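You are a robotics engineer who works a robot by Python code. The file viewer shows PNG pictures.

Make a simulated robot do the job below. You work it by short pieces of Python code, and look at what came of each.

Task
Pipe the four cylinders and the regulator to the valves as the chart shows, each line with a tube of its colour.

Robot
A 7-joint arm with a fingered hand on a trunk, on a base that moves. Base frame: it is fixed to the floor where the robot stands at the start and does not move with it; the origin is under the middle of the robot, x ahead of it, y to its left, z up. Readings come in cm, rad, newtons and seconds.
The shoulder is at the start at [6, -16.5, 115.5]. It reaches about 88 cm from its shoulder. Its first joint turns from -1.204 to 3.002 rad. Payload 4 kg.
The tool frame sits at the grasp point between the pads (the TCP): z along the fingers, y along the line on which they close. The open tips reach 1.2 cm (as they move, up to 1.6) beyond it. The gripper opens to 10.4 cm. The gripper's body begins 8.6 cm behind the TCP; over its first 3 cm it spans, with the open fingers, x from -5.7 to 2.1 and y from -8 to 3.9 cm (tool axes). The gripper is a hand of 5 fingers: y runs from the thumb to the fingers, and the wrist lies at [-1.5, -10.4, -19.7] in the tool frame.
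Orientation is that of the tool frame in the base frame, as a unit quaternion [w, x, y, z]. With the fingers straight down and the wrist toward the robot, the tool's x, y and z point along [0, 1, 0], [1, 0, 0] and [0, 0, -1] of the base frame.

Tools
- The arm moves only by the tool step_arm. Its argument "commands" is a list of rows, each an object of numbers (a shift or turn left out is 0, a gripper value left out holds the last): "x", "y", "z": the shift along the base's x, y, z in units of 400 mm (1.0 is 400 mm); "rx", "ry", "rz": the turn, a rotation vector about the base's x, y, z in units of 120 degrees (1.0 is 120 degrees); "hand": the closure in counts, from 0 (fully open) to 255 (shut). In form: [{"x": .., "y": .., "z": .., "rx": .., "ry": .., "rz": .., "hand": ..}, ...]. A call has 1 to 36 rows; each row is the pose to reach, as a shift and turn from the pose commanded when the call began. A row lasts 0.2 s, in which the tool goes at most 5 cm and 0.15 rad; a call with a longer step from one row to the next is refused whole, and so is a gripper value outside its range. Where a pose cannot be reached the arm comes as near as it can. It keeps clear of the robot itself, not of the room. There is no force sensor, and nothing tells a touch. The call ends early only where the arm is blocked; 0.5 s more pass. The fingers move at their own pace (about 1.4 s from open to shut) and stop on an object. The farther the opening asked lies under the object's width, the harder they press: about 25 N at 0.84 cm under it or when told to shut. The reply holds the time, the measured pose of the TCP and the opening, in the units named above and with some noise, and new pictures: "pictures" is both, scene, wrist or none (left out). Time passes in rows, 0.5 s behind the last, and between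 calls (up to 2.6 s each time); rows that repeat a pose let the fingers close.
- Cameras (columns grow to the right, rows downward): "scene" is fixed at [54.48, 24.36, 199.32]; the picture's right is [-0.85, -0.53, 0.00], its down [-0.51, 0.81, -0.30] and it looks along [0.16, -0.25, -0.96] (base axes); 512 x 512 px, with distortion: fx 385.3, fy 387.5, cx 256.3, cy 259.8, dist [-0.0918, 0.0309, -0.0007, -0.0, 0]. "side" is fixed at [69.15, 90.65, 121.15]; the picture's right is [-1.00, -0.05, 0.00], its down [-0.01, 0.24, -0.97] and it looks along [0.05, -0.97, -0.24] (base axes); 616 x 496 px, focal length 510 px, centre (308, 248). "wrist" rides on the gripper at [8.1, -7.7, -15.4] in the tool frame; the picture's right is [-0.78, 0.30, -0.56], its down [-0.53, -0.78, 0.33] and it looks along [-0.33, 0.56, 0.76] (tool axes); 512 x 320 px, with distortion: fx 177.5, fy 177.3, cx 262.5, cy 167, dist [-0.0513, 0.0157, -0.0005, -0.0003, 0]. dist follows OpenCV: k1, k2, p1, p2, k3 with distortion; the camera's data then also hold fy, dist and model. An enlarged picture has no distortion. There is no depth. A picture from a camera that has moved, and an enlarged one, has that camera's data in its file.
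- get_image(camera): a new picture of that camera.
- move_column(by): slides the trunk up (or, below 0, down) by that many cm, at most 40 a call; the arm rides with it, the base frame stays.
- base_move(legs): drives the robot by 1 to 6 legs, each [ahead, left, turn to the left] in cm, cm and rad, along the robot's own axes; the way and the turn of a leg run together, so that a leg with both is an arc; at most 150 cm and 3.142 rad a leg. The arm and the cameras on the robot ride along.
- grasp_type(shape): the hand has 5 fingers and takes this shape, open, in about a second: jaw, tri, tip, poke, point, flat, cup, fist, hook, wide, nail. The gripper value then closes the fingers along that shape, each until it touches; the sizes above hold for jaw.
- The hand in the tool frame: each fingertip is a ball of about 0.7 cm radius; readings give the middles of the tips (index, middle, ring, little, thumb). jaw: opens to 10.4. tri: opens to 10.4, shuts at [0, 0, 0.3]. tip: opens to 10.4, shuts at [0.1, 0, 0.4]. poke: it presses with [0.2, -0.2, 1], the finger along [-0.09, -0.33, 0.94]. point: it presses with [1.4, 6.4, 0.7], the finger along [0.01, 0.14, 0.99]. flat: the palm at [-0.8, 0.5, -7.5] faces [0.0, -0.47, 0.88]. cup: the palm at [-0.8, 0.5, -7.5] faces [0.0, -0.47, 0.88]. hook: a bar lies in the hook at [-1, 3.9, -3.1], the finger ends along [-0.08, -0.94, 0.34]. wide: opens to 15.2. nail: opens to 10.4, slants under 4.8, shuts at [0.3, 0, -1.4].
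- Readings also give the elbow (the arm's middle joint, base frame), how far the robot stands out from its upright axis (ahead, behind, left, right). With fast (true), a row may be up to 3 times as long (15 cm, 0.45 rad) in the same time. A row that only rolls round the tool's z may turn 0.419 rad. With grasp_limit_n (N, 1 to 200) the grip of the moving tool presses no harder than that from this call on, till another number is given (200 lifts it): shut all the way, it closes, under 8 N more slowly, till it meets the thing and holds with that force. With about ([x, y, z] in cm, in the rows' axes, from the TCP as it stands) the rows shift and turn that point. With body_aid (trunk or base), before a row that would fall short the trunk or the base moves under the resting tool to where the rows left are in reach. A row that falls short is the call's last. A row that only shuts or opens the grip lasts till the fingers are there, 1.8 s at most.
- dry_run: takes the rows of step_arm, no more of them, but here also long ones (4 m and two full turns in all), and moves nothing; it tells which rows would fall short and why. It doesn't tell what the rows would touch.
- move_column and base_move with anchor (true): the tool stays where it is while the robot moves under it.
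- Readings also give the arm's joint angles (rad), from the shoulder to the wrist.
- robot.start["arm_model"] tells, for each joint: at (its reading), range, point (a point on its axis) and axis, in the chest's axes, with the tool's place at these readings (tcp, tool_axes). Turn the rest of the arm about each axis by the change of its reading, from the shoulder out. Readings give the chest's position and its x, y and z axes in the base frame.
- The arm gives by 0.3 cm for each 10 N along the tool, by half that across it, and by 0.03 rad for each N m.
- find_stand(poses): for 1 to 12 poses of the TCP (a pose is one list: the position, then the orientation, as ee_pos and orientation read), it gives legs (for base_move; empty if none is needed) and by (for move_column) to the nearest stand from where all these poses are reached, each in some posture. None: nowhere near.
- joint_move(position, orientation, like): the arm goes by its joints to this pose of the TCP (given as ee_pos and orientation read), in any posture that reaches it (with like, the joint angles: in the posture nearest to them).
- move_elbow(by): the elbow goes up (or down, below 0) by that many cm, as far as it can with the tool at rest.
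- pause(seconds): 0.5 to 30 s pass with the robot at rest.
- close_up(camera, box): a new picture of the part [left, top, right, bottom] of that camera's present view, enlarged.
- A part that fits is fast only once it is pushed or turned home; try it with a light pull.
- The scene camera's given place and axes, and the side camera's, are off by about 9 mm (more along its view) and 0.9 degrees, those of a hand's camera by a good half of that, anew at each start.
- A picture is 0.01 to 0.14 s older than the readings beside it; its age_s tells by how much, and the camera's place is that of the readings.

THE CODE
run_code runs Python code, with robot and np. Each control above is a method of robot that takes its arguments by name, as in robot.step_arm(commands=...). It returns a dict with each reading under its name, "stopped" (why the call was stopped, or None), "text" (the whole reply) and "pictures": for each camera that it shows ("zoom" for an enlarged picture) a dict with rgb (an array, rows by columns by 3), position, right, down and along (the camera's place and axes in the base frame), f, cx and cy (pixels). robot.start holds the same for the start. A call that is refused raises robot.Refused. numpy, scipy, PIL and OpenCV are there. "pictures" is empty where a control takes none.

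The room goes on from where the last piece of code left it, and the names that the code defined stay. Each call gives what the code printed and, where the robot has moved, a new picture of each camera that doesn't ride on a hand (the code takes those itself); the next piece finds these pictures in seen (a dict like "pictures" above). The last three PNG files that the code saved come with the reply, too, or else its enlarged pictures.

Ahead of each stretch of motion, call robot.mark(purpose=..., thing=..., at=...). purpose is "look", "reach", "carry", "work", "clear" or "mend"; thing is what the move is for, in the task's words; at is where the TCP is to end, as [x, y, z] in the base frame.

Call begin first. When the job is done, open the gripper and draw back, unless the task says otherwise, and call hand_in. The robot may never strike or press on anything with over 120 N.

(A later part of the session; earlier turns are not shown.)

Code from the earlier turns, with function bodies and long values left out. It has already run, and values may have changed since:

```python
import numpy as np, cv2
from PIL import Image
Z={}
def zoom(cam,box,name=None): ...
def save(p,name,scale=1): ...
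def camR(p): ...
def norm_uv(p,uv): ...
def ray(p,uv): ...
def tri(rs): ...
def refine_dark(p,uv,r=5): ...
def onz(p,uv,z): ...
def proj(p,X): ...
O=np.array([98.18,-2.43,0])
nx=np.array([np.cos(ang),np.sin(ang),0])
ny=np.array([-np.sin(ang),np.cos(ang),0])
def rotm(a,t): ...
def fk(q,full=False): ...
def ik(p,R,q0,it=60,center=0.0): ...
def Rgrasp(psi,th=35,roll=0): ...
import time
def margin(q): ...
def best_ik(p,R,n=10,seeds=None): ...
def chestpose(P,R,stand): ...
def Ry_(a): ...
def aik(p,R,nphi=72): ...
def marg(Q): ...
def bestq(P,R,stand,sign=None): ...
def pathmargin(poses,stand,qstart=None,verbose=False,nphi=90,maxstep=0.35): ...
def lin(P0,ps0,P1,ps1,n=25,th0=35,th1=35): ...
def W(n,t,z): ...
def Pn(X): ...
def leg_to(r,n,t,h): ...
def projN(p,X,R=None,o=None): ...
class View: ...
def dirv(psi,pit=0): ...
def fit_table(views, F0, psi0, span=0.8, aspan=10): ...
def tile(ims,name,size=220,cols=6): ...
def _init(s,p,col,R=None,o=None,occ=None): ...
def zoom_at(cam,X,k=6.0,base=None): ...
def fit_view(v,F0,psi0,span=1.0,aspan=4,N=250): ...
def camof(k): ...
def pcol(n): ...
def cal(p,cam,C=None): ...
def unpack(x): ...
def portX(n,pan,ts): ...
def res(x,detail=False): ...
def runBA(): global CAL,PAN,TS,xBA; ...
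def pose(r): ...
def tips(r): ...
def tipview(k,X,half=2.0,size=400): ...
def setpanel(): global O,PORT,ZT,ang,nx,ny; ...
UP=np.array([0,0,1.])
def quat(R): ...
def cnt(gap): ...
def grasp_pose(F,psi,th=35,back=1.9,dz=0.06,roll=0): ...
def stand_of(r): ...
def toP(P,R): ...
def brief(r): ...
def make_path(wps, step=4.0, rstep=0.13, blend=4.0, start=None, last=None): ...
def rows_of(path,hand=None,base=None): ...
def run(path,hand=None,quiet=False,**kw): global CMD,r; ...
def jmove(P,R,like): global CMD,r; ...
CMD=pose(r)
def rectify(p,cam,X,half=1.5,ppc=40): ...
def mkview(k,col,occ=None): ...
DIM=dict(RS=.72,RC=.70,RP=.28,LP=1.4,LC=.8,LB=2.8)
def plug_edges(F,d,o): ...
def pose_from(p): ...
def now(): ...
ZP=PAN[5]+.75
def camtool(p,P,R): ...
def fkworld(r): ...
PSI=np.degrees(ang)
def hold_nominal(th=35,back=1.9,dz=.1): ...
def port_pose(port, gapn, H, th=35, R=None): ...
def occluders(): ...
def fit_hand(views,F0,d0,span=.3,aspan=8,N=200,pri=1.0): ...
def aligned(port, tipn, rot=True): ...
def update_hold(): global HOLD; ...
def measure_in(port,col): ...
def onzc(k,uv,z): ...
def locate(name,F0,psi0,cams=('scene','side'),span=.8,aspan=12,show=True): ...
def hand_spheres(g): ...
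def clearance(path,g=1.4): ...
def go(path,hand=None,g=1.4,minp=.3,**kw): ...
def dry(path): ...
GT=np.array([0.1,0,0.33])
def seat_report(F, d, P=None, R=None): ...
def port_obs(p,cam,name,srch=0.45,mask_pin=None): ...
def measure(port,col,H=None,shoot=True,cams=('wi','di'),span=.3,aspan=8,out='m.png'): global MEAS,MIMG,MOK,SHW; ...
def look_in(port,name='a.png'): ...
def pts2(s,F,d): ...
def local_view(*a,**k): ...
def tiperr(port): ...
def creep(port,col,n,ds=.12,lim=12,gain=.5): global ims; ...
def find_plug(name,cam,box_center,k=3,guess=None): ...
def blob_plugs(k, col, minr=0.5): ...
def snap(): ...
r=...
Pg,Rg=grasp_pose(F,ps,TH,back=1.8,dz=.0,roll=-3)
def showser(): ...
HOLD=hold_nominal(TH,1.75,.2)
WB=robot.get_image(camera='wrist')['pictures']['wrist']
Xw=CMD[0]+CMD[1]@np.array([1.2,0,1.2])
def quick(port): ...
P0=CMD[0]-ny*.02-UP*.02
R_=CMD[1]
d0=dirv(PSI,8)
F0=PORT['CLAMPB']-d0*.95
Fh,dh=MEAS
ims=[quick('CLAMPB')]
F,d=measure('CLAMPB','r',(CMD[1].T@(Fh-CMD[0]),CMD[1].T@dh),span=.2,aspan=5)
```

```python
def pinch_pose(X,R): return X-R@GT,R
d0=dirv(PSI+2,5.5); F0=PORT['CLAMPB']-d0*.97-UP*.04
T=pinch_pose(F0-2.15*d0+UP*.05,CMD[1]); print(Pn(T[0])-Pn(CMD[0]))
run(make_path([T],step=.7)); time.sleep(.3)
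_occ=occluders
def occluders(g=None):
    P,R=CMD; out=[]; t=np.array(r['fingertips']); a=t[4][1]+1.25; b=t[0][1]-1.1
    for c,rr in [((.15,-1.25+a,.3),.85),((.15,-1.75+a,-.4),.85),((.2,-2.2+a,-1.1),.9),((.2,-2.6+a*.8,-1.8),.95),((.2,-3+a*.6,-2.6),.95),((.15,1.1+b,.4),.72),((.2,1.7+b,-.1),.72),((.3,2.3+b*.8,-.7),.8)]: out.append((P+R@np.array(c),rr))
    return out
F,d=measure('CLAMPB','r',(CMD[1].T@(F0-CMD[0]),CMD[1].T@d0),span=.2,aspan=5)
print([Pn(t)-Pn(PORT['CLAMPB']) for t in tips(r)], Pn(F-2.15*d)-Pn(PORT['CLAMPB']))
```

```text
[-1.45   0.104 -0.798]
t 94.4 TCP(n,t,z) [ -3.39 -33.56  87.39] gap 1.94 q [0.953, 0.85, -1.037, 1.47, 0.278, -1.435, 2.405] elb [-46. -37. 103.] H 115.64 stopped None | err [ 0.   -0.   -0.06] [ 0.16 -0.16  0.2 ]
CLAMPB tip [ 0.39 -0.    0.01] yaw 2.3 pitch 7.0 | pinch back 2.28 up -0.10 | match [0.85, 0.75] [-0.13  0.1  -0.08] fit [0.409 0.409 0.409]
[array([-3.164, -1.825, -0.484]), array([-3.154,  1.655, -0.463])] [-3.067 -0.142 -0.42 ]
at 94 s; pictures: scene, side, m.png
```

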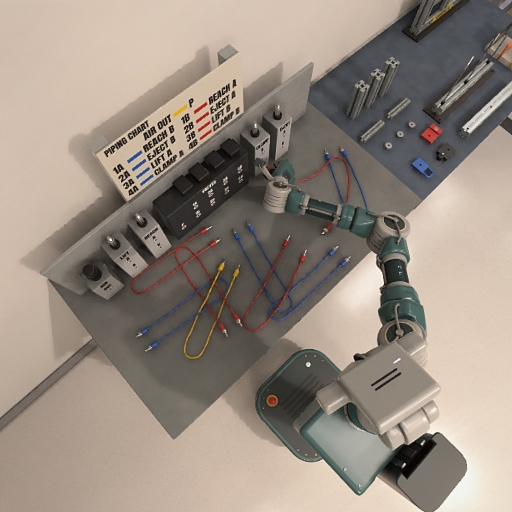

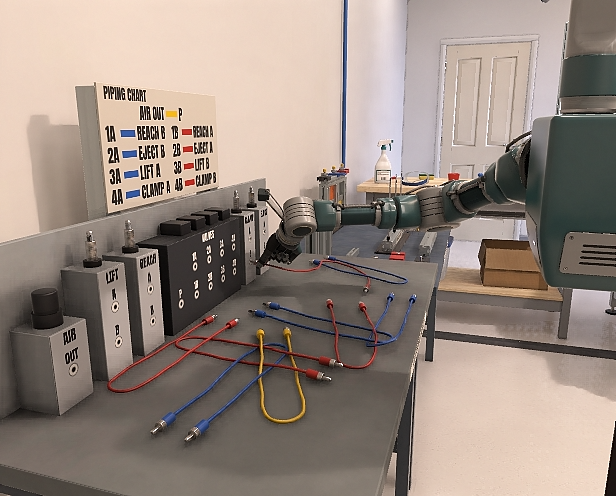

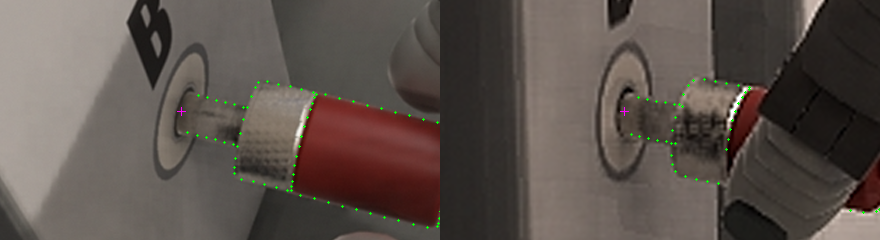

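```python
robot.mark(purpose='work',thing='push the red plug home in CLAMP B',at=aligned('CLAMPB',1.34)[0].round(1).tolist())
A=aligned('CLAMPB',.45)
path=[CMD,A]+[(A[0]+nx*s,A[1]) for s in(.45,.9,1.25)]
run(path,255,grasp_limit_n=25); ims=[quick('CLAMPB')]; print(r['fingertips'])
time.sleep(1.5); ims.append(quick('CLAMPB'))
Image.fromarray(np.vstack(ims)).save('a.png')
```

```text
t 96.5 TCP(n,t,z) [ -2.69 -33.71  87.92] gap 0.82 q [1.035, 0.761, -1.037, 1.332, 0.34, -1.541, 2.278] elb [-43. -35. 103.] H 115.59 stopped None | err [-0.68 -0.14  0.01] [ 0.02  0.45 -0.53]
[[0.14, 1.13, 0.37], [-0.82, -0.27, -5.78], [-2.52, -0.59, -6.47], [-3.76, -0.55, -6.96], [-0.21, -1.14, 0.22]]
at 97 s; pictures: scene, side, a.png
```

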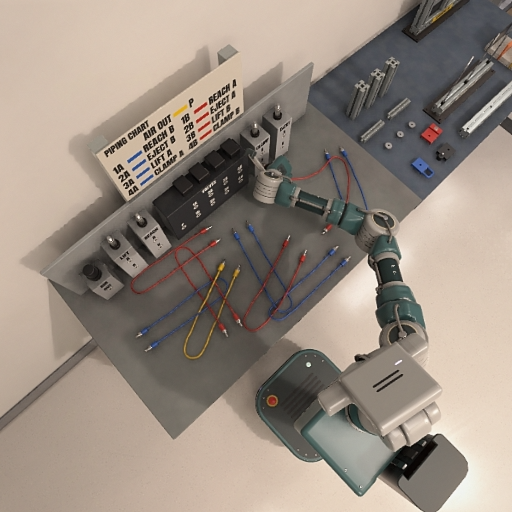

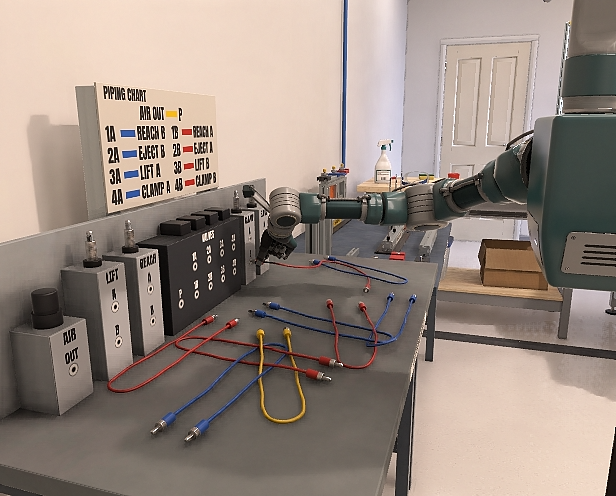

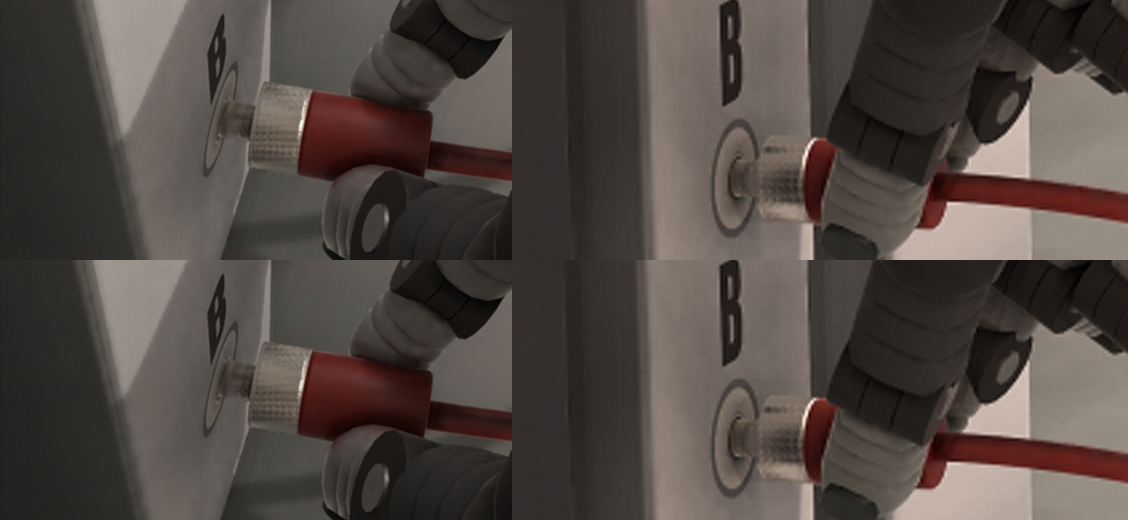

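```python
def measure_at(port,col,depth,yaw=0,pit=0,**k):
    d0=dirv(PSI+yaw,pit); F0=PORT[port]-d0*(DIM['LP']-depth); return measure(port,col,(CMD[1].T@(F0-CMD[0]),CMD[1].T@d0),span=.2,aspan=4,**k)
F,d=measure_at('CLAMPB','r',.8)
print([Pn(t)-Pn(PORT['CLAMPB']) for t in tips(r)]); print(now()[0]-CMD[0])
```

```text
CLAMPB tip [0.76 0.03 0.02] yaw 3.4 pitch -0.5 | pinch back 2.06 up -0.22 | match [0.86, 0.72] [-0.19  0.14 -0.08] fit [0.219 0.219 0.219]
[array([-2.448, -1.408,  0.14 ]), array([-2.687,  0.881,  0.069])]
[-0.559 -0.248 -0.176]
at 97 s; pictures: m.png
```

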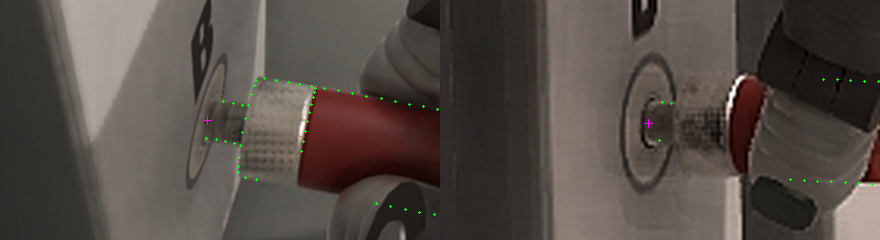

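```python
run([(CMD[0]+ny*s,CMD[1]) for s in(.15,.3)]); ims=[quick('CLAMPB')]; print(r['fingertips'])
print(Pn(now()[0])-Pn(CMD[0]))
Image.fromarray(np.vstack(ims)).save('a.png')
```

```text
t 97.3 TCP(n,t,z) [ -2.6  -33.39  87.77] gap 0.78 q [1.037, 0.754, -1.037, 1.328, 0.335, -1.55, 2.281] elb [-43. -35. 103.] H 115.55 stopped None | err [-0.59 -0.14 -0.14] [-0.07  0.58 -0.57]
[[0.14, 1.17, 0.39], [-0.8, -0.21, -5.8], [-2.5, -0.5, -6.49], [-3.65, -0.49, -7.0], [-0.08, -1.01, 0.11]]
[-0.485 -0.507 -0.215]
at 97 s; pictures: scene, side, a.png
```

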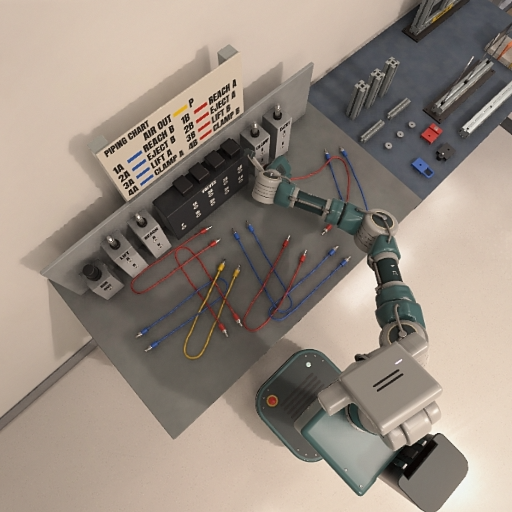

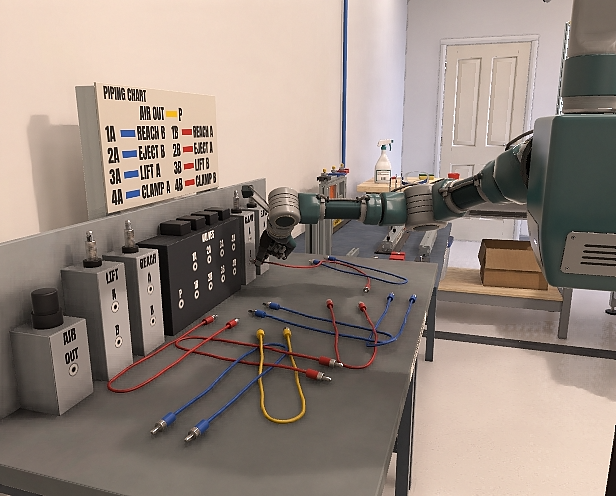

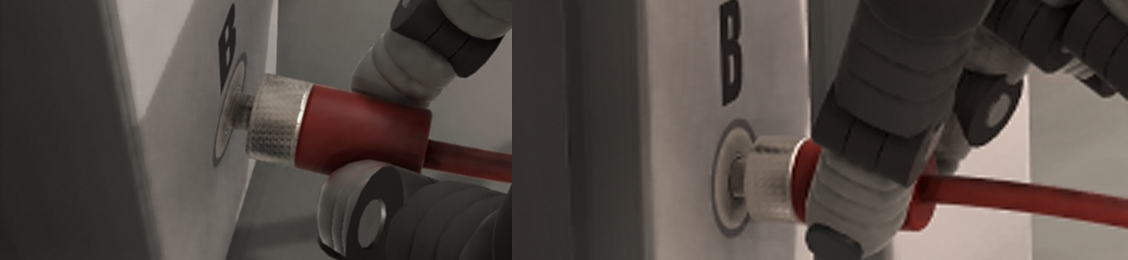

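```python
F,d=measure_at('CLAMPB','r',.92)
print([Pn(t)-Pn(PORT['CLAMPB']) for t in tips(r)])
```

```text
CLAMPB tip [ 0.91 -0.   -0.05] yaw 0.5 pitch -0.4 | pinch back 2.09 up -0.10 | match [0.81, 0.53] [-0.08  0.14 -0.07] fit [0.225 0.225 0.225]
[array([-2.352, -1.125, -0.025]), array([-2.553,  1.072,  0.08 ])]
at 97 s; pictures: m.png
```

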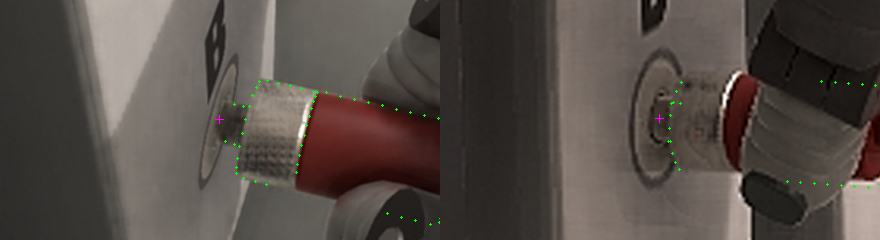

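```python
run([(CMD[0]+(nx*.5+ny*.2+UP*.05)*s,CMD[1]) for s in(.5,1)]); ims=[quick('CLAMPB')]; print(r['fingertips'])
print(Pn(now()[0])-Pn(CMD[0]))
Image.fromarray(np.vstack(ims)).save('a.png')
```

```text
t 98.1 TCP(n,t,z) [ -2.16 -33.25  87.73] gap 0.76 q [1.044, 0.738, -1.038, 1.307, 0.33, -1.546, 2.278] elb [-43. -34. 103.] H 115.55 stopped None | err [-0.66 -0.18 -0.23] [-0.01  0.57 -0.78]
[[0.14, 1.17, 0.39], [-0.8, -0.21, -5.8], [-2.5, -0.5, -6.49], [-3.65, -0.49, -7.0], [-0.08, -1.01, 0.11]]
[-0.567 -0.473 -0.304]
at 98 s; pictures: scene, side, a.png
```

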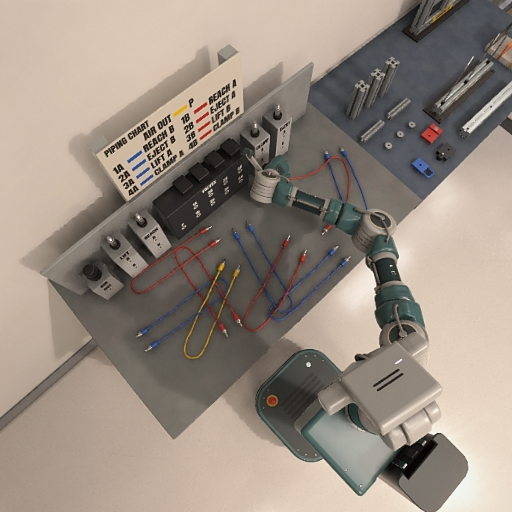

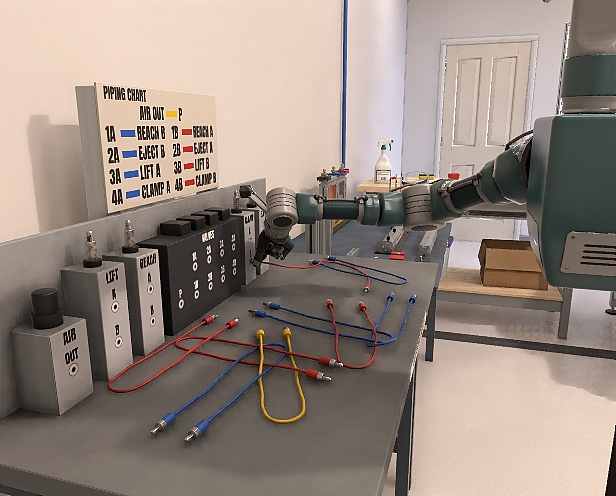

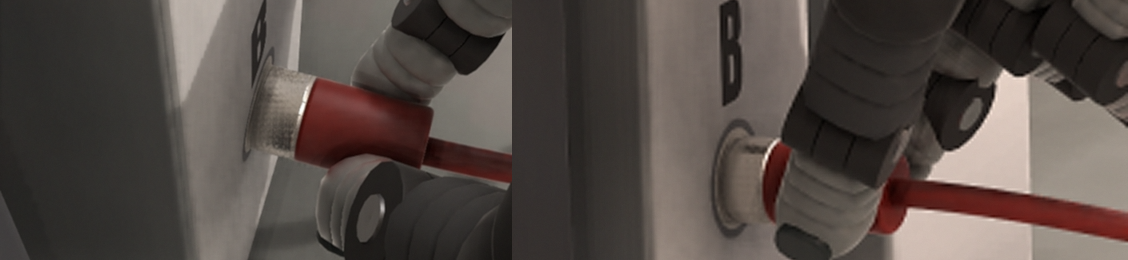

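```python
F,d=measure_at('CLAMPB','r',1.3,out=None); ims=[MIMG]
P0,R_=CMD
run([(P0+nx*.2+ny*.08,R_)]); F,d=measure_at('CLAMPB','r',1.3,out=None); ims.append(MIMG); print(Pn(now()[0])-Pn(CMD[0]))
Pfree=P0-nx*.55-ny*.42-UP*.15
run([(Pfree,R_),(Pfree-nx*.35-ny*.2,R_)]); F,d=measure_at('CLAMPB','r',1.3,out=None); ims.append(MIMG); print(Pn(now()[0])-Pn(CMD[0]))
Image.fromarray(np.vstack(ims)).save('a.png')
```

```text
CLAMPB tip [ 1.46 -0.11  0.04] yaw -1.7 pitch 1.0 | pinch back 2.11 up -0.07 | match [0.39, 0.28] [0. 0. 0.] fit [0.11 0.11 0.11]
t 98.6 TCP(n,t,z) [ -2.12 -33.23  87.73] gap 0.8 q [1.045, 0.733, -1.038, 1.299, 0.33, -1.548, 2.276] elb [-43. -34. 103.] H 115.68 stopped None | err [-0.83 -0.19 -0.23] [-0.05  0.8  -0.93]
CLAMPB tip [ 1.5  -0.04  0.01] yaw -1.2 pitch 0.9 | pinch back 2.11 up -0.17 | match [0.38, 0.27] [0. 0. 0.] fit [0.111 0.111 0.111]
[-0.693 -0.53  -0.384]
t 99.3 TCP(n,t,z) [ -2.23 -33.23  87.66] gap 0.78 q [1.045, 0.77, -1.059, 1.34, 0.349, -1.536, 2.293] elb [-43. -35. 104.] H 115.52 stopped None | err [ 0.3   0.23 -0.15] [-0.05  0.27  0.07]
CLAMPB tip [ 1.51 -0.19 -0.26] yaw -1.7 pitch -2.4 | pinch back 2.15 up 0.06 | match [0.36, 0.28] [0. 0. 0.] fit [0.158 0.158 0.158]
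[ 0.247  0.139 -0.135]
at 99 s; pictures: scene, side, a.png
```

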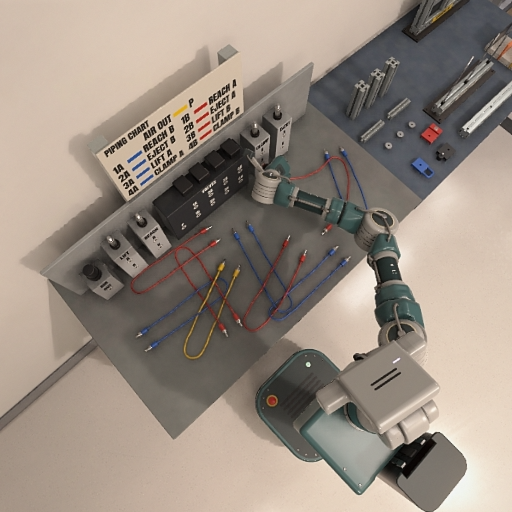

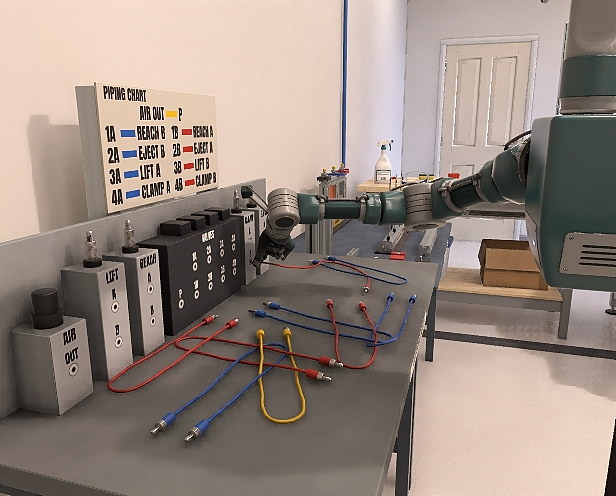

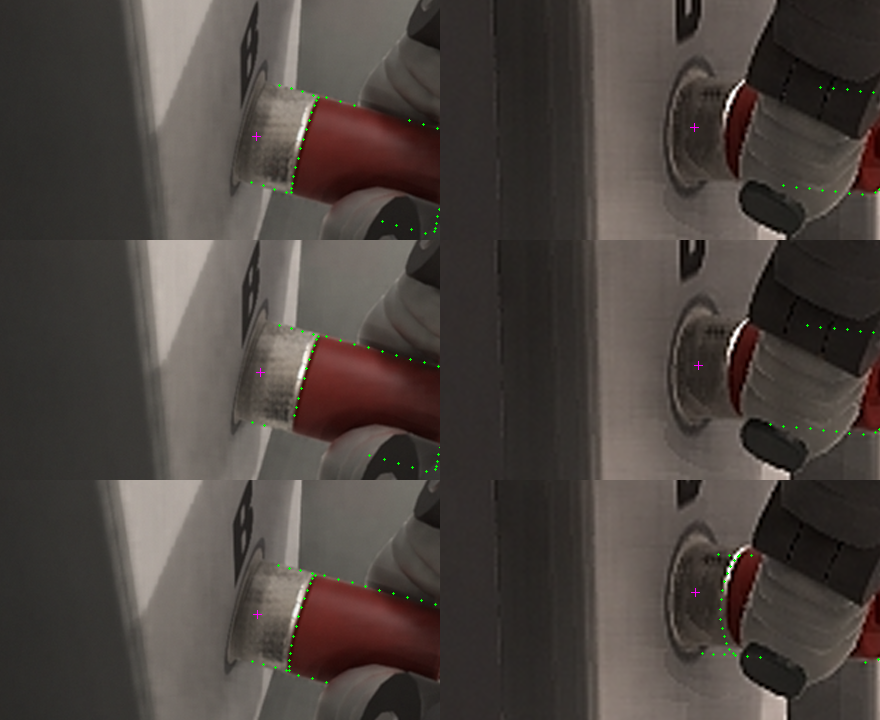

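```python
from scipy.optimize import nnls
def Jw(q,r_):
    pp,RR,pts,axs=fk(np.array(q),True); C=np.array(r_['chest axes']).T; pp=pp+RR@GT
    return np.r_[C@np.cross(axs,pp-pts).T,C@axs.T]
J=Jw([1.037,0.754,-1.037,1.328,0.335,-1.55,2.281],r); tau=J[:3].T@(-nx)
A=J*tau; y=np.r_[-.51*nx-.40*ny-.18*UP,np.radians([-.07,.58,-.57])]; Wt_=np.array([1,1,1,25,25,25])
print(tau)
for name,B in [('4 groups',np.array([[1,1,0,0,0,0,0],[0,0,1,1,0,0,0],[0,0,0,0,1,1,1]]).T),('free',np.eye(7))]:
    c,res_=nnls((A@B)*Wt_[:,None],y*Wt_); pr=A@B@c; print(name,c*1e4,res_,pr[:3]@nx,pr[:3]@ny,pr[2],np.degrees(pr[3:]))
robot.mark(purpose='clear',thing='red plug in CLAMP B',at=(CMD[0]-nx*3+UP*5).round(1).tolist())
Pn0=now()[0]
run([(Pn0,CMD[1])],cnt(2.4),quiet=True)
run(make_path([(Pn0-nx*2+UP*2.5,CMD[1]),(Pn0-nx*6+UP*5,CMD[1])],step=2.5,blend=1.5))
Z['d4']=zoom_at('side',PORT['CLAMPB']-nx*1.5,16); save(Z['d4'],'a.png')
```

```text
[-27.862  17.14  -11.376  -4.236   6.843 -18.272  -2.586]
4 groups [1.453 0.    6.069] 0.27959837580999225 -0.39061799030210265 -0.25012530522856263 -0.33965517524924826 [ 0.132  0.781 -0.519]
free [0.386 2.971 2.406 0.    6.277 6.382 0.   ] 0.14674649834465495 -0.3908720597312325 -0.4198920693323774 -0.20675270608809113 [-0.03   0.723 -0.673]
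t 102.4 TCP(n,t,z) [ -8.2  -33.48  93.01] gap 2.4 q [1.016, 0.925, -0.986, 1.649, 0.412, -1.705, 2.306] elb [-47. -39. 105.] H 115.57 stopped None | err [-0.01 -0.09  0.34] [ 0.06  0.11 -0.02]
at 102 s; pictures: scene, side, a.png
```

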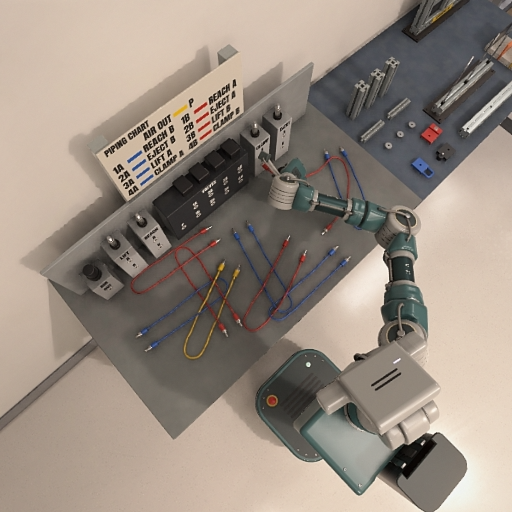

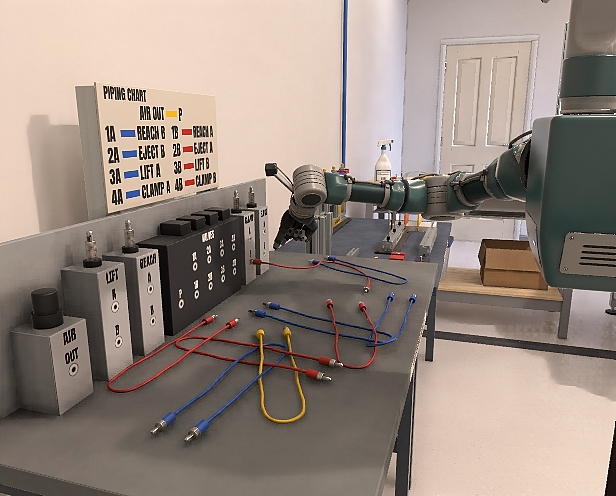

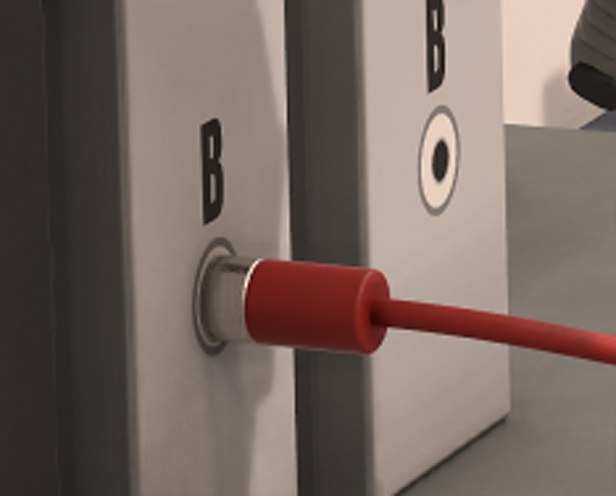

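```python
def topview(name='top.png',ppc=10,n0=-47,n1=3,t0=-66,t1=45):
    ns=np.arange(n1,n0,-1/ppc); ts=np.arange(t1,t0,-1/ppc); T,N=np.meshgrid(ts,ns); X=O+N[...,None]*nx+T[...,None]*ny+UP*(ZP-.3); out=np.zeros(T.shape+(3,),np.uint8); bestd=np.full(T.shape,9e9)
    for i,t in enumerate(np.linspace(t1-18,t0+18,3)):
        k='sT%d'%i; Z[k]=zoom_at('scene',W(-21,t,ZP),2.3); R,o=cal(Z[k],'scene'); Q=projN(Z[k],X.reshape(-1,3),R,o).reshape(T.shape+(2,)).astype(np.float32)
        im=cv2.remap(Z[k]['rgb'],Q[...,0],Q[...,1],cv2.INTER_CUBIC); d=np.abs(Q-256).max(-1); m=d<bestd; out[m]=im[m]; bestd[m]=d[m]
    for t in range(-60,41,10): cv2.putText(out,str(t),(int((t1-t)*ppc)-10,out.shape[0]-4),0,.4,(255,255,255),1); cv2.line(out,(int((t1-t)*ppc),out.shape[0]-22),(int((t1-t)*ppc),out.shape[0]-15),(255,255,255))
    for n in range(-40,1,10): cv2.putText(out,str(n),(2,int((n1-n)*ppc)+4),0,.4,(255,255,255),1)
    Image.fromarray(out).save(name)
def find(col,n,t,rad=8,cams=('scene','side'),name=None,src='scene',show=False):
    k='sF' if src=='scene' else 'wF'; Z[k]=zoom_at(src,W(n,t,ZP),6 if src=='scene' else 3); c=[(np.hypot(*(Pn(F)[:2]-[n,t])),F,ps,s_) for F,ps,s_ in blob_plugs(k,col)]
    c=[x for x in c if x[0]<rad]; c.sort(key=lambda a:a[0]); print('found',[(Pn(x[1])[:2].round(1).tolist(),round((x[2]-PSI+180)%360-180),round(x[3],2)) for x in c])
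    F,ps,ims=locate(name or col.upper()+'x',c[0][1],c[0][2],cams,.2,4,show=False); ps=(ps-PSI+180)%360-180+PSI
    if show: tile(ims,'l.png',220,len(ims))
    return F,ps
topview()
F,ps=find('r',-28,-33,name='R4b',show=True)
```

```text
found [([-30.1, -33.4], 94, np.float64(0.4))]
R4b [-30.09 -33.35  82.64] psi 93.7 score 0.39
at 102 s; pictures: top.png, l.png
```

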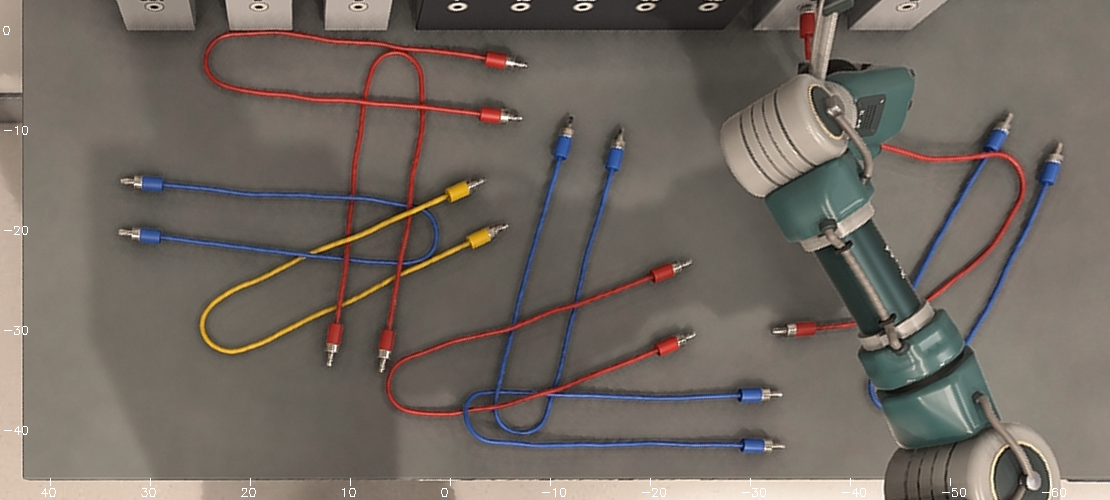

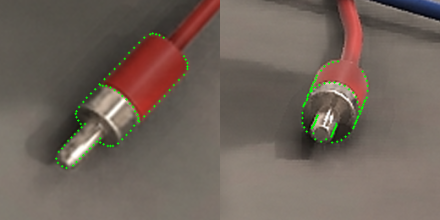

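```python
TH=40
def psi_now():
    x=CMD[1][:,1]; return np.degrees(np.arctan2(x[1],x[0]))+90
def turn_pts(P0,ps0,P1,ps1,th0=None,th1=None):
    th0=TH if th0 is None else th0; th1=TH if th1 is None else th1
    n=max(1,int(np.ceil(abs(ps1-ps0)/70))); return [(P0+(P1-P0)*s,Rany(ps0+(ps1-ps0)*s,th0+(th1-th0)*s)) for s in np.arange(1,n+1)/n]
def Rany(ps,th): return Rgrasp(ps,th)
def pick(F,ps,thing,ps0=None,via=None,N=20,gap=2.4,purpose='reach',hover=3.5,back=1.85,th=None,dz=.03):
    global HOLD
    th=TH if th is None else th
    Pg,Rg=grasp_pose(F,ps,th,back=back,dz=dz)
    robot.mark(purpose=purpose,thing=thing,at=Pg.round(1).tolist())
    wps=list(via or []); top=Pg+UP*(hover+2.5)
    if ps0 is not None: wps+=turn_pts(wps[-1][0] if wps else CMD[0],ps0,top,ps,None,th)
    else: wps+=[(top,Rg)]
    path=make_path(wps+[(Pg+UP*.8,Rg)],step=3.6,rstep=.13,blend=4)+[(Pg+UP*.3,Rg),(Pg,Rg)]
    go(path,cnt(gap),gap)
    run([CMD],255,grasp_limit_n=N,quiet=True); print('closed',r['fingertips'][0],r['fingertips'][4])
    HOLD=hold_nominal(th,back-.05,.25)
def carry(port,col,thing,ps0,via=None,th=None,lift=5):
    th=TH if th is None else th
    Pp,Rp=port_pose(port,2.5,HOLD,th)
    robot.mark(purpose='carry',thing=thing,at=port_pose(port,0,HOLD,th)[0].round(1).tolist())
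    wps=[(CMD[0]+UP*lift,CMD[1])]+list(via or [])
    wps+=turn_pts(wps[-1][0],ps0,Pp-nx*3,PSI,th,th) if ps0 is not None else [(Pp-nx*3,Rp)]
    path=make_path(wps+[(Pp-nx*.4,Rp)],step=3.0,rstep=.12,blend=3.5)+[(Pp,Rp)]
    go(path); time.sleep(.3); t=r['fingertips']; print('tips apart',round(t[0][1]-t[4][1],2))
def align(port,col,tipn=-.55):
    ims=[]
    measure(port,col,out=None,span=.4,aspan=10); ims.append(MIMG)
    if MOK:
        update_hold(); T1=aligned(port,tipn-.4); T=aligned(port,tipn)
        run([T1,((T1[0]+T[0])/2,T[1]),T],quiet=True); time.sleep(.3)
        measure(port,col,out=None); update_hold(); ims.append(MIMG)
    Image.fromarray(np.vstack(ims)).save('a.png')
pick(F,ps,'second plug of the red tube for 4B - CLAMP B',ps0=PSI)
carry('4B','r','red tube plug to 4B',ps)
align('4B','r')
```

```text
clear: panel [7.9, 0.0, 0.0] bench [0.5, 10.0, 17.0]
t 106.6 TCP(n,t,z) [-30.03 -35.56  83.28] gap 2.41 q [0.962, 1.635, -1.571, 1.604, 2.85, -0.635, -0.801] elb [-66. -47. 116.] H 115.66 stopped None | err [-0.1  -0.06  0.42] [ 0.15 -0.21 -0.15]
closed [0.11, 1.24, 0.41] [0.14, -1.53, 0.31]
clear: panel [3.6, 0.0, 18.0] bench [1.7, 10.0, 0.0]
t 112.1 TCP(n,t,z) [ -4.72 -23.96  88.09] gap 0.97 q [0.915, 0.703, -0.993, 1.595, 0.166, -1.656, 2.443] elb [-44. -33. 100.] H 115.38 stopped None | err [-0.12  0.05  0.11] [ 0.07 -0.13  0.05]
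tips apart 2.33
4B tip [-1.17  0.18  0.18] yaw 2.6 pitch 4.8 | pinch back 1.78 up 0.34 | match [0.92, 0.84] [-0.09  0.13 -0.1 ] fit [0.494 0.493 0.493]
4B tip [-0.34 -0.15  0.44] yaw 4.8 pitch 4.2 | pinch back 2.07 up -0.02 | match [0.89, 0.85] [-0.1   0.14 -0.09] fit [0.076 0.076 0.076]
at 114 s; pictures: scene, side, a.png
```

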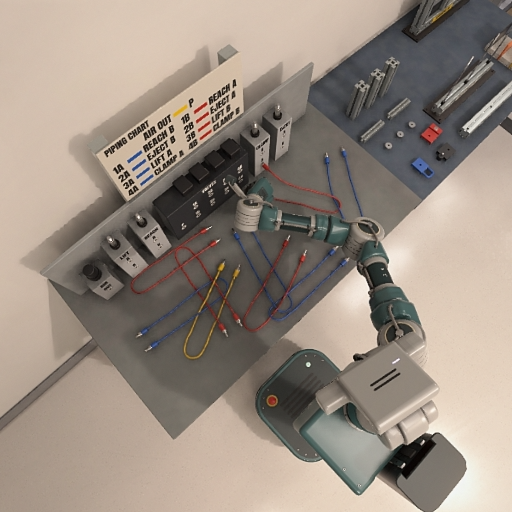

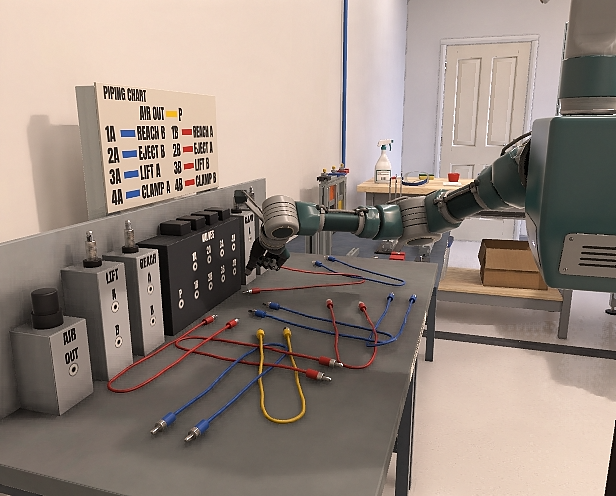

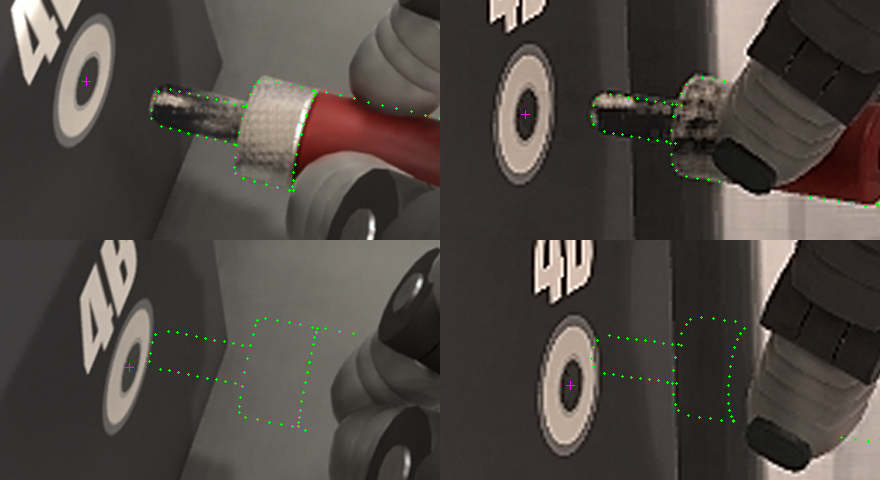

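```python
F,ps=find('r',-3,-22,name='R4b',src='wrist',cams=('wrist','side'),show=True)
save(Z['wF'],'a.png')
Pg,Rg=grasp_pose(F,ps,TH,back=1.85,dz=.05); clearance([(Pg,Rg)],2.3)
```

```text
found []
Traceback (most recent call last):
  File "code76", line 1, in <module>
    F,ps=find('r',-3,-22,name='R4b',src='wrist',cams=('wrist','side'),show=True)
         ~~~~^^^^^^^^^^^^^^^^^^^^^^^^^^^^^^^^^^^^^^^^^^^^^^^^^^^^^^^^^^^^^^^^^^^
  File "code74", line 12, in find
    F,ps,ims=locate(name or col.upper()+'x',c[0][1],c[0][2],cams,.2,4,show=False); ps=(ps-PSI+180)%360-180+PSI
                                            ~^^^
IndexError: list index out of range
at 114 s; pictures: 391_zoom.png
```

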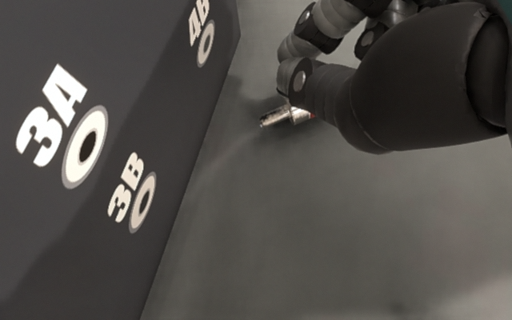

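```python
t_=onzc('wF',(260,123),ZP); b_=onzc('wF',(292,114),ZP); d_=(t_-b_)/np.linalg.norm(t_-b_)
F,ps,_=locate('R4b',t_-1.34*d_,np.degrees(np.arctan2(d_[1],d_[0])),('wrist','side'),.3,12)
Pg,Rg=grasp_pose(F,ps,TH,back=1.85,dz=.05); clearance([(Pg,Rg)],2.3)
```

```text
R4b [ -3.24 -24.1   82.64] psi 39.5 score 0.29
clear: panel [2.4, 1.0, 0.0] bench [0.5, 10.0, 0.0]
at 114 s; pictures: l.png
```

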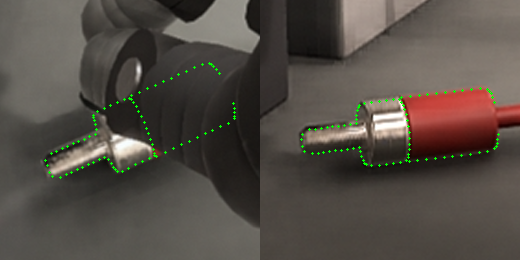

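```python
TH=38
def align(port,col,tipn=-.55,N=11):
    ims=[]
    measure(port,col,out=None,span=.4,aspan=10); ims.append(MIMG)
    if MOK:
        update_hold(); T1=aligned(port,tipn-.4); T=aligned(port,tipn)
        run([T1,((T1[0]+T[0])/2,T[1]),T],quiet=True,grasp_limit_n=N); time.sleep(.2)
        measure(port,col,out=None); update_hold(); ims.append(MIMG)
    Image.fromarray(np.vstack(ims)).save('a.png')
pick(F,ps,'red tube plug that slipped out',via=[(CMD[0]-nx*2,CMD[1])],N=5,purpose='mend',hover=1.0)
carry('4B','r','red tube plug to 4B',None,lift=3.5)
align('4B','r')
```

```text
clear: panel [2.3, 1.0, 7.0] bench [0.8, 10.0, 10.0]
t 116.7 TCP(n,t,z) [ -4.92 -25.36  83.12] gap 2.57 q [0.798, 0.974, -1.009, 1.592, 0.426, -0.878, 1.951] elb [-50. -40. 102.] H 115.5 stopped None | err [-0.01  0.1   0.25] [ 0.21 -0.05 -0.14]
closed [0.12, 1.52, 0.52] [0.16, -1.34, 0.25]
clear: panel [2.6, 1.0, 0.0] bench [1.9, 10.0, 0.0]
t 119.9 TCP(n,t,z) [ -4.63 -23.93  88.16] gap 0.75 q [0.918, 0.686, -0.981, 1.573, 0.182, -1.669, 2.41] elb [-44. -33. 100.] H 115.66 stopped None | err [-0.03  0.07  0.17] [ 0.25 -0.04  0.21]
tips apart 2.58
4B tip [-1.25  0.35  0.17] yaw 5.4 pitch 4.3 | pinch back 1.70 up 0.09 | match [0.91, 0.84] [-0.11  0.14 -0.11] fit [0.495 0.495 0.495]
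4B tip [-0.58 -0.19 -0.11] yaw -2.6 pitch 0.5 | pinch back 1.71 up 0.34 | match [0.81, 0.84] [-0.13  0.06 -0.05] fit [0.488 0.488 0.488]
at 121 s; pictures: scene, side, a.png
```

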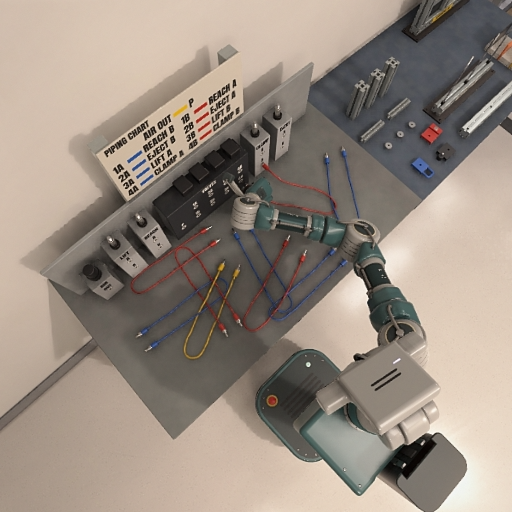

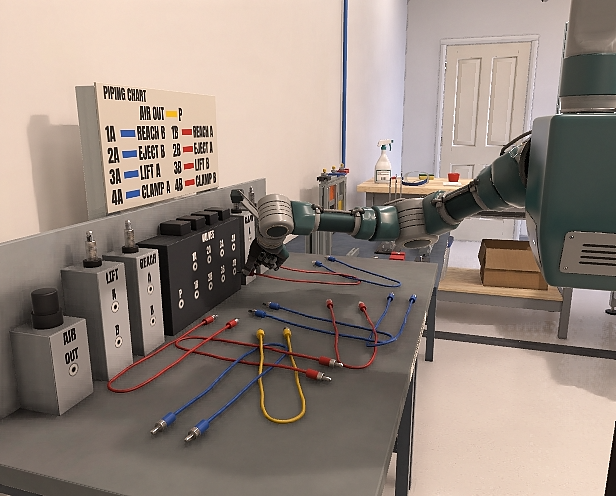

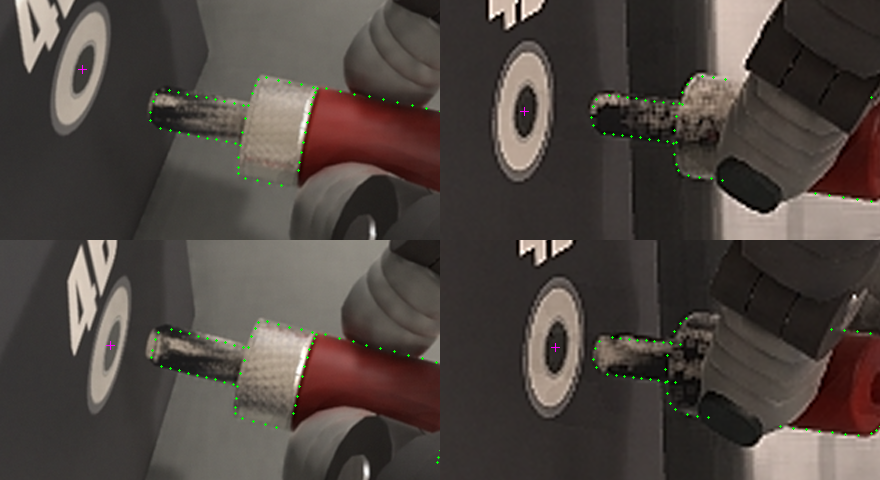

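```python
CJ=np.array([.6,2.8,2.2,.8,6.0,6.0,2.0])*1e-4
def give():
    J=Jw(r['joint angles'],r); d=J[:3]@(CJ*(J[:3].T@nx)); return d   # lead needed at the seating force
def trim(port,col,tipn=-.45,tol=.1,tries=2):
    ims=[]
    for i in range(tries):
        e=tiperr(port); F,d=MEAS
        if np.hypot(e[1],e[2])<tol and d@nx>np.cos(np.radians(2.2)): break
        T=aligned(port,max(tipn,min(e[0]+.08,-.4)),rot=d@nx<np.cos(np.radians(1.5))); 
        dl=np.array([0,-e[1],-e[2]]); T=(T[0]-(ny*dl[1]+UP*dl[2])*.2,T[1])
        run([T],quiet=True); measure(port,col,out=None,span=.2,aspan=4); update_hold(); ims.append(MIMG)
        if not MOK: break
    e=tiperr(port); return MOK and np.hypot(e[1],e[2])<tol*1.3,ims
def thrust(port,depth=1.34,extra=.2):
    global Xw,WB
    robot.mark(purpose='work',thing='push the plug home in '+port,at=aligned(port,1.34)[0].round(1).tolist())
    WB=robot.get_image(camera='wrist')['pictures']['wrist']; Xw=CMD[0]+CMD[1]@np.array([1.2,0,1.2])
    e=tiperr(port); g=give(); print('give',Pn(O+g).round(2)); P0=CMD[0]-(ny*e[1]+UP*e[2])*.5-nx*e[0]; R_=CMD[1]
    run([(P0+nx*.15,R_),(P0+nx*.85+g,R_),(P0+nx*(depth+extra)+g,R_)]); print(r['fingertips'][0],r['fingertips'][4],'err',(Pn(now()[0])-Pn(CMD[0])).round(2))
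    return quick(port)
ok,ims=trim('4B','r')
if ims: Image.fromarray(np.vstack(ims)).save('a.png')
if ok: Image.fromarray(thrust('4B')).save('b.png')
```

```text
4B tip [-0.42 -0.04  0.09] yaw 1.5 pitch 1.6 | pinch back 1.75 up 0.21 | match [0.79, 0.85] [-0.09 -0.   -0.01] fit [0.493 0.493 0.493]
4B tip [-0.43  0.08 -0.04] yaw -0.9 pitch 0.5 | pinch back 1.75 up 0.15 | match [0.74, 0.85] [-0.15  0.15 -0.09] fit [0.485 0.485 0.485]
give [0.33 0.22 0.26]
t 123.8 TCP(n,t,z) [ -1.39 -23.83  88.68] gap 0.55 q [1.045, 0.548, -0.993, 1.314, 0.227, -1.723, 2.313] elb [-39. -29. 101.] H 115.53 stopped None | err [-0.01 -0.11  0.19] [-0.14  0.28  0.  ]
[0.07, 0.73, 0.29] [0.13, -0.47, 0.2] err [ 0.12 -0.23  0.12]
at 124 s; pictures: scene, side, a.png, b.png
```

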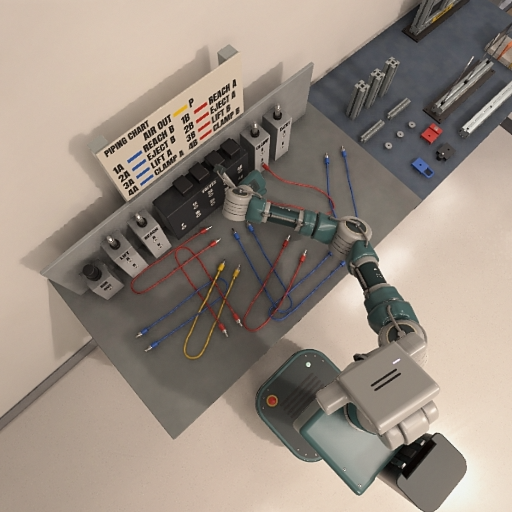

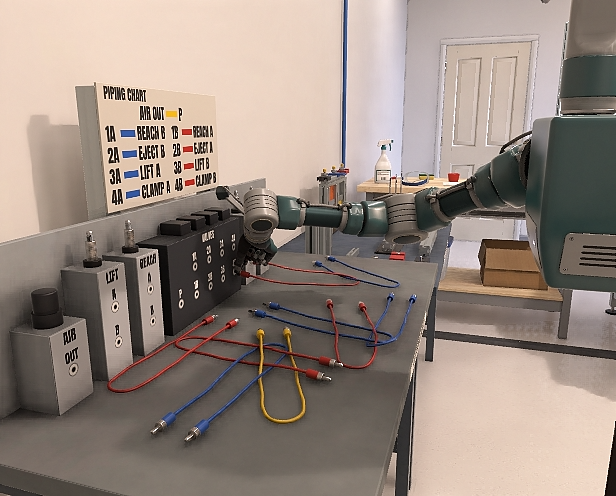

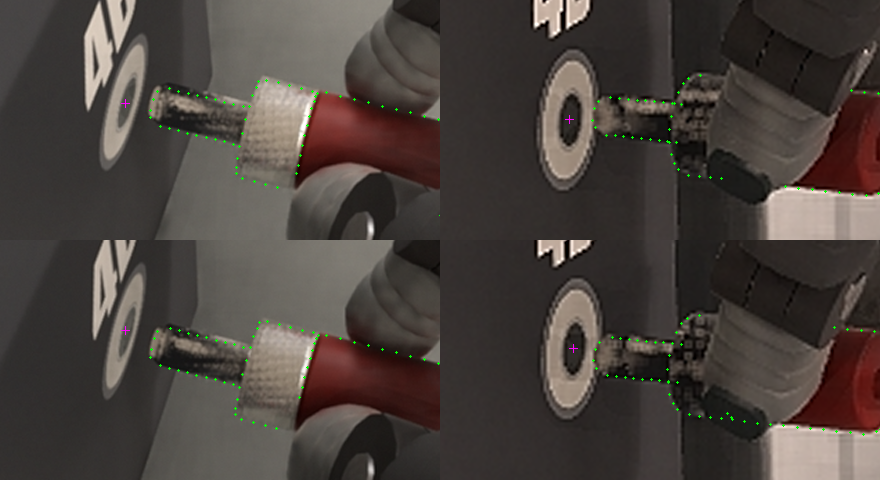

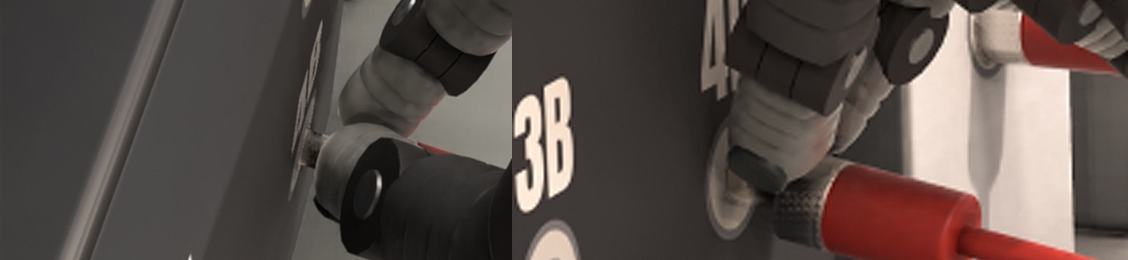

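```python
def to_regrip(port,col,depth=.35,pit=10,yaw=0,openfirst=True):
    d0=dirv(PSI+yaw,pit); F0=PORT[port]-d0*(DIM['LP']-depth)-UP*.03
    T=pinch_pose(F0-2.1*d0,CMD[1])
    path=([CMD] if openfirst else [])+make_path([T],step=.9)
    run(path,cnt(2.3),quiet=True); time.sleep(.2)
    F,d=measure(port,col,(CMD[1].T@(F0-CMD[0]),CMD[1].T@d0),span=.25,aspan=6)
robot.mark(purpose='work',thing='grip the red plug anew on its axis',at=CMD[0].round(1).tolist())
to_regrip('4B','r',.3,12)
```

```text
4B tip [ 0.31 -0.04 -0.01] yaw 0.0 pitch 7.9 | pinch back 2.29 up -0.34 | match [0.82, 0.63] [-0.24  0.08 -0.06] fit [0.401 0.4   0.4  ]
at 126 s; pictures: scene, side, m.png
```

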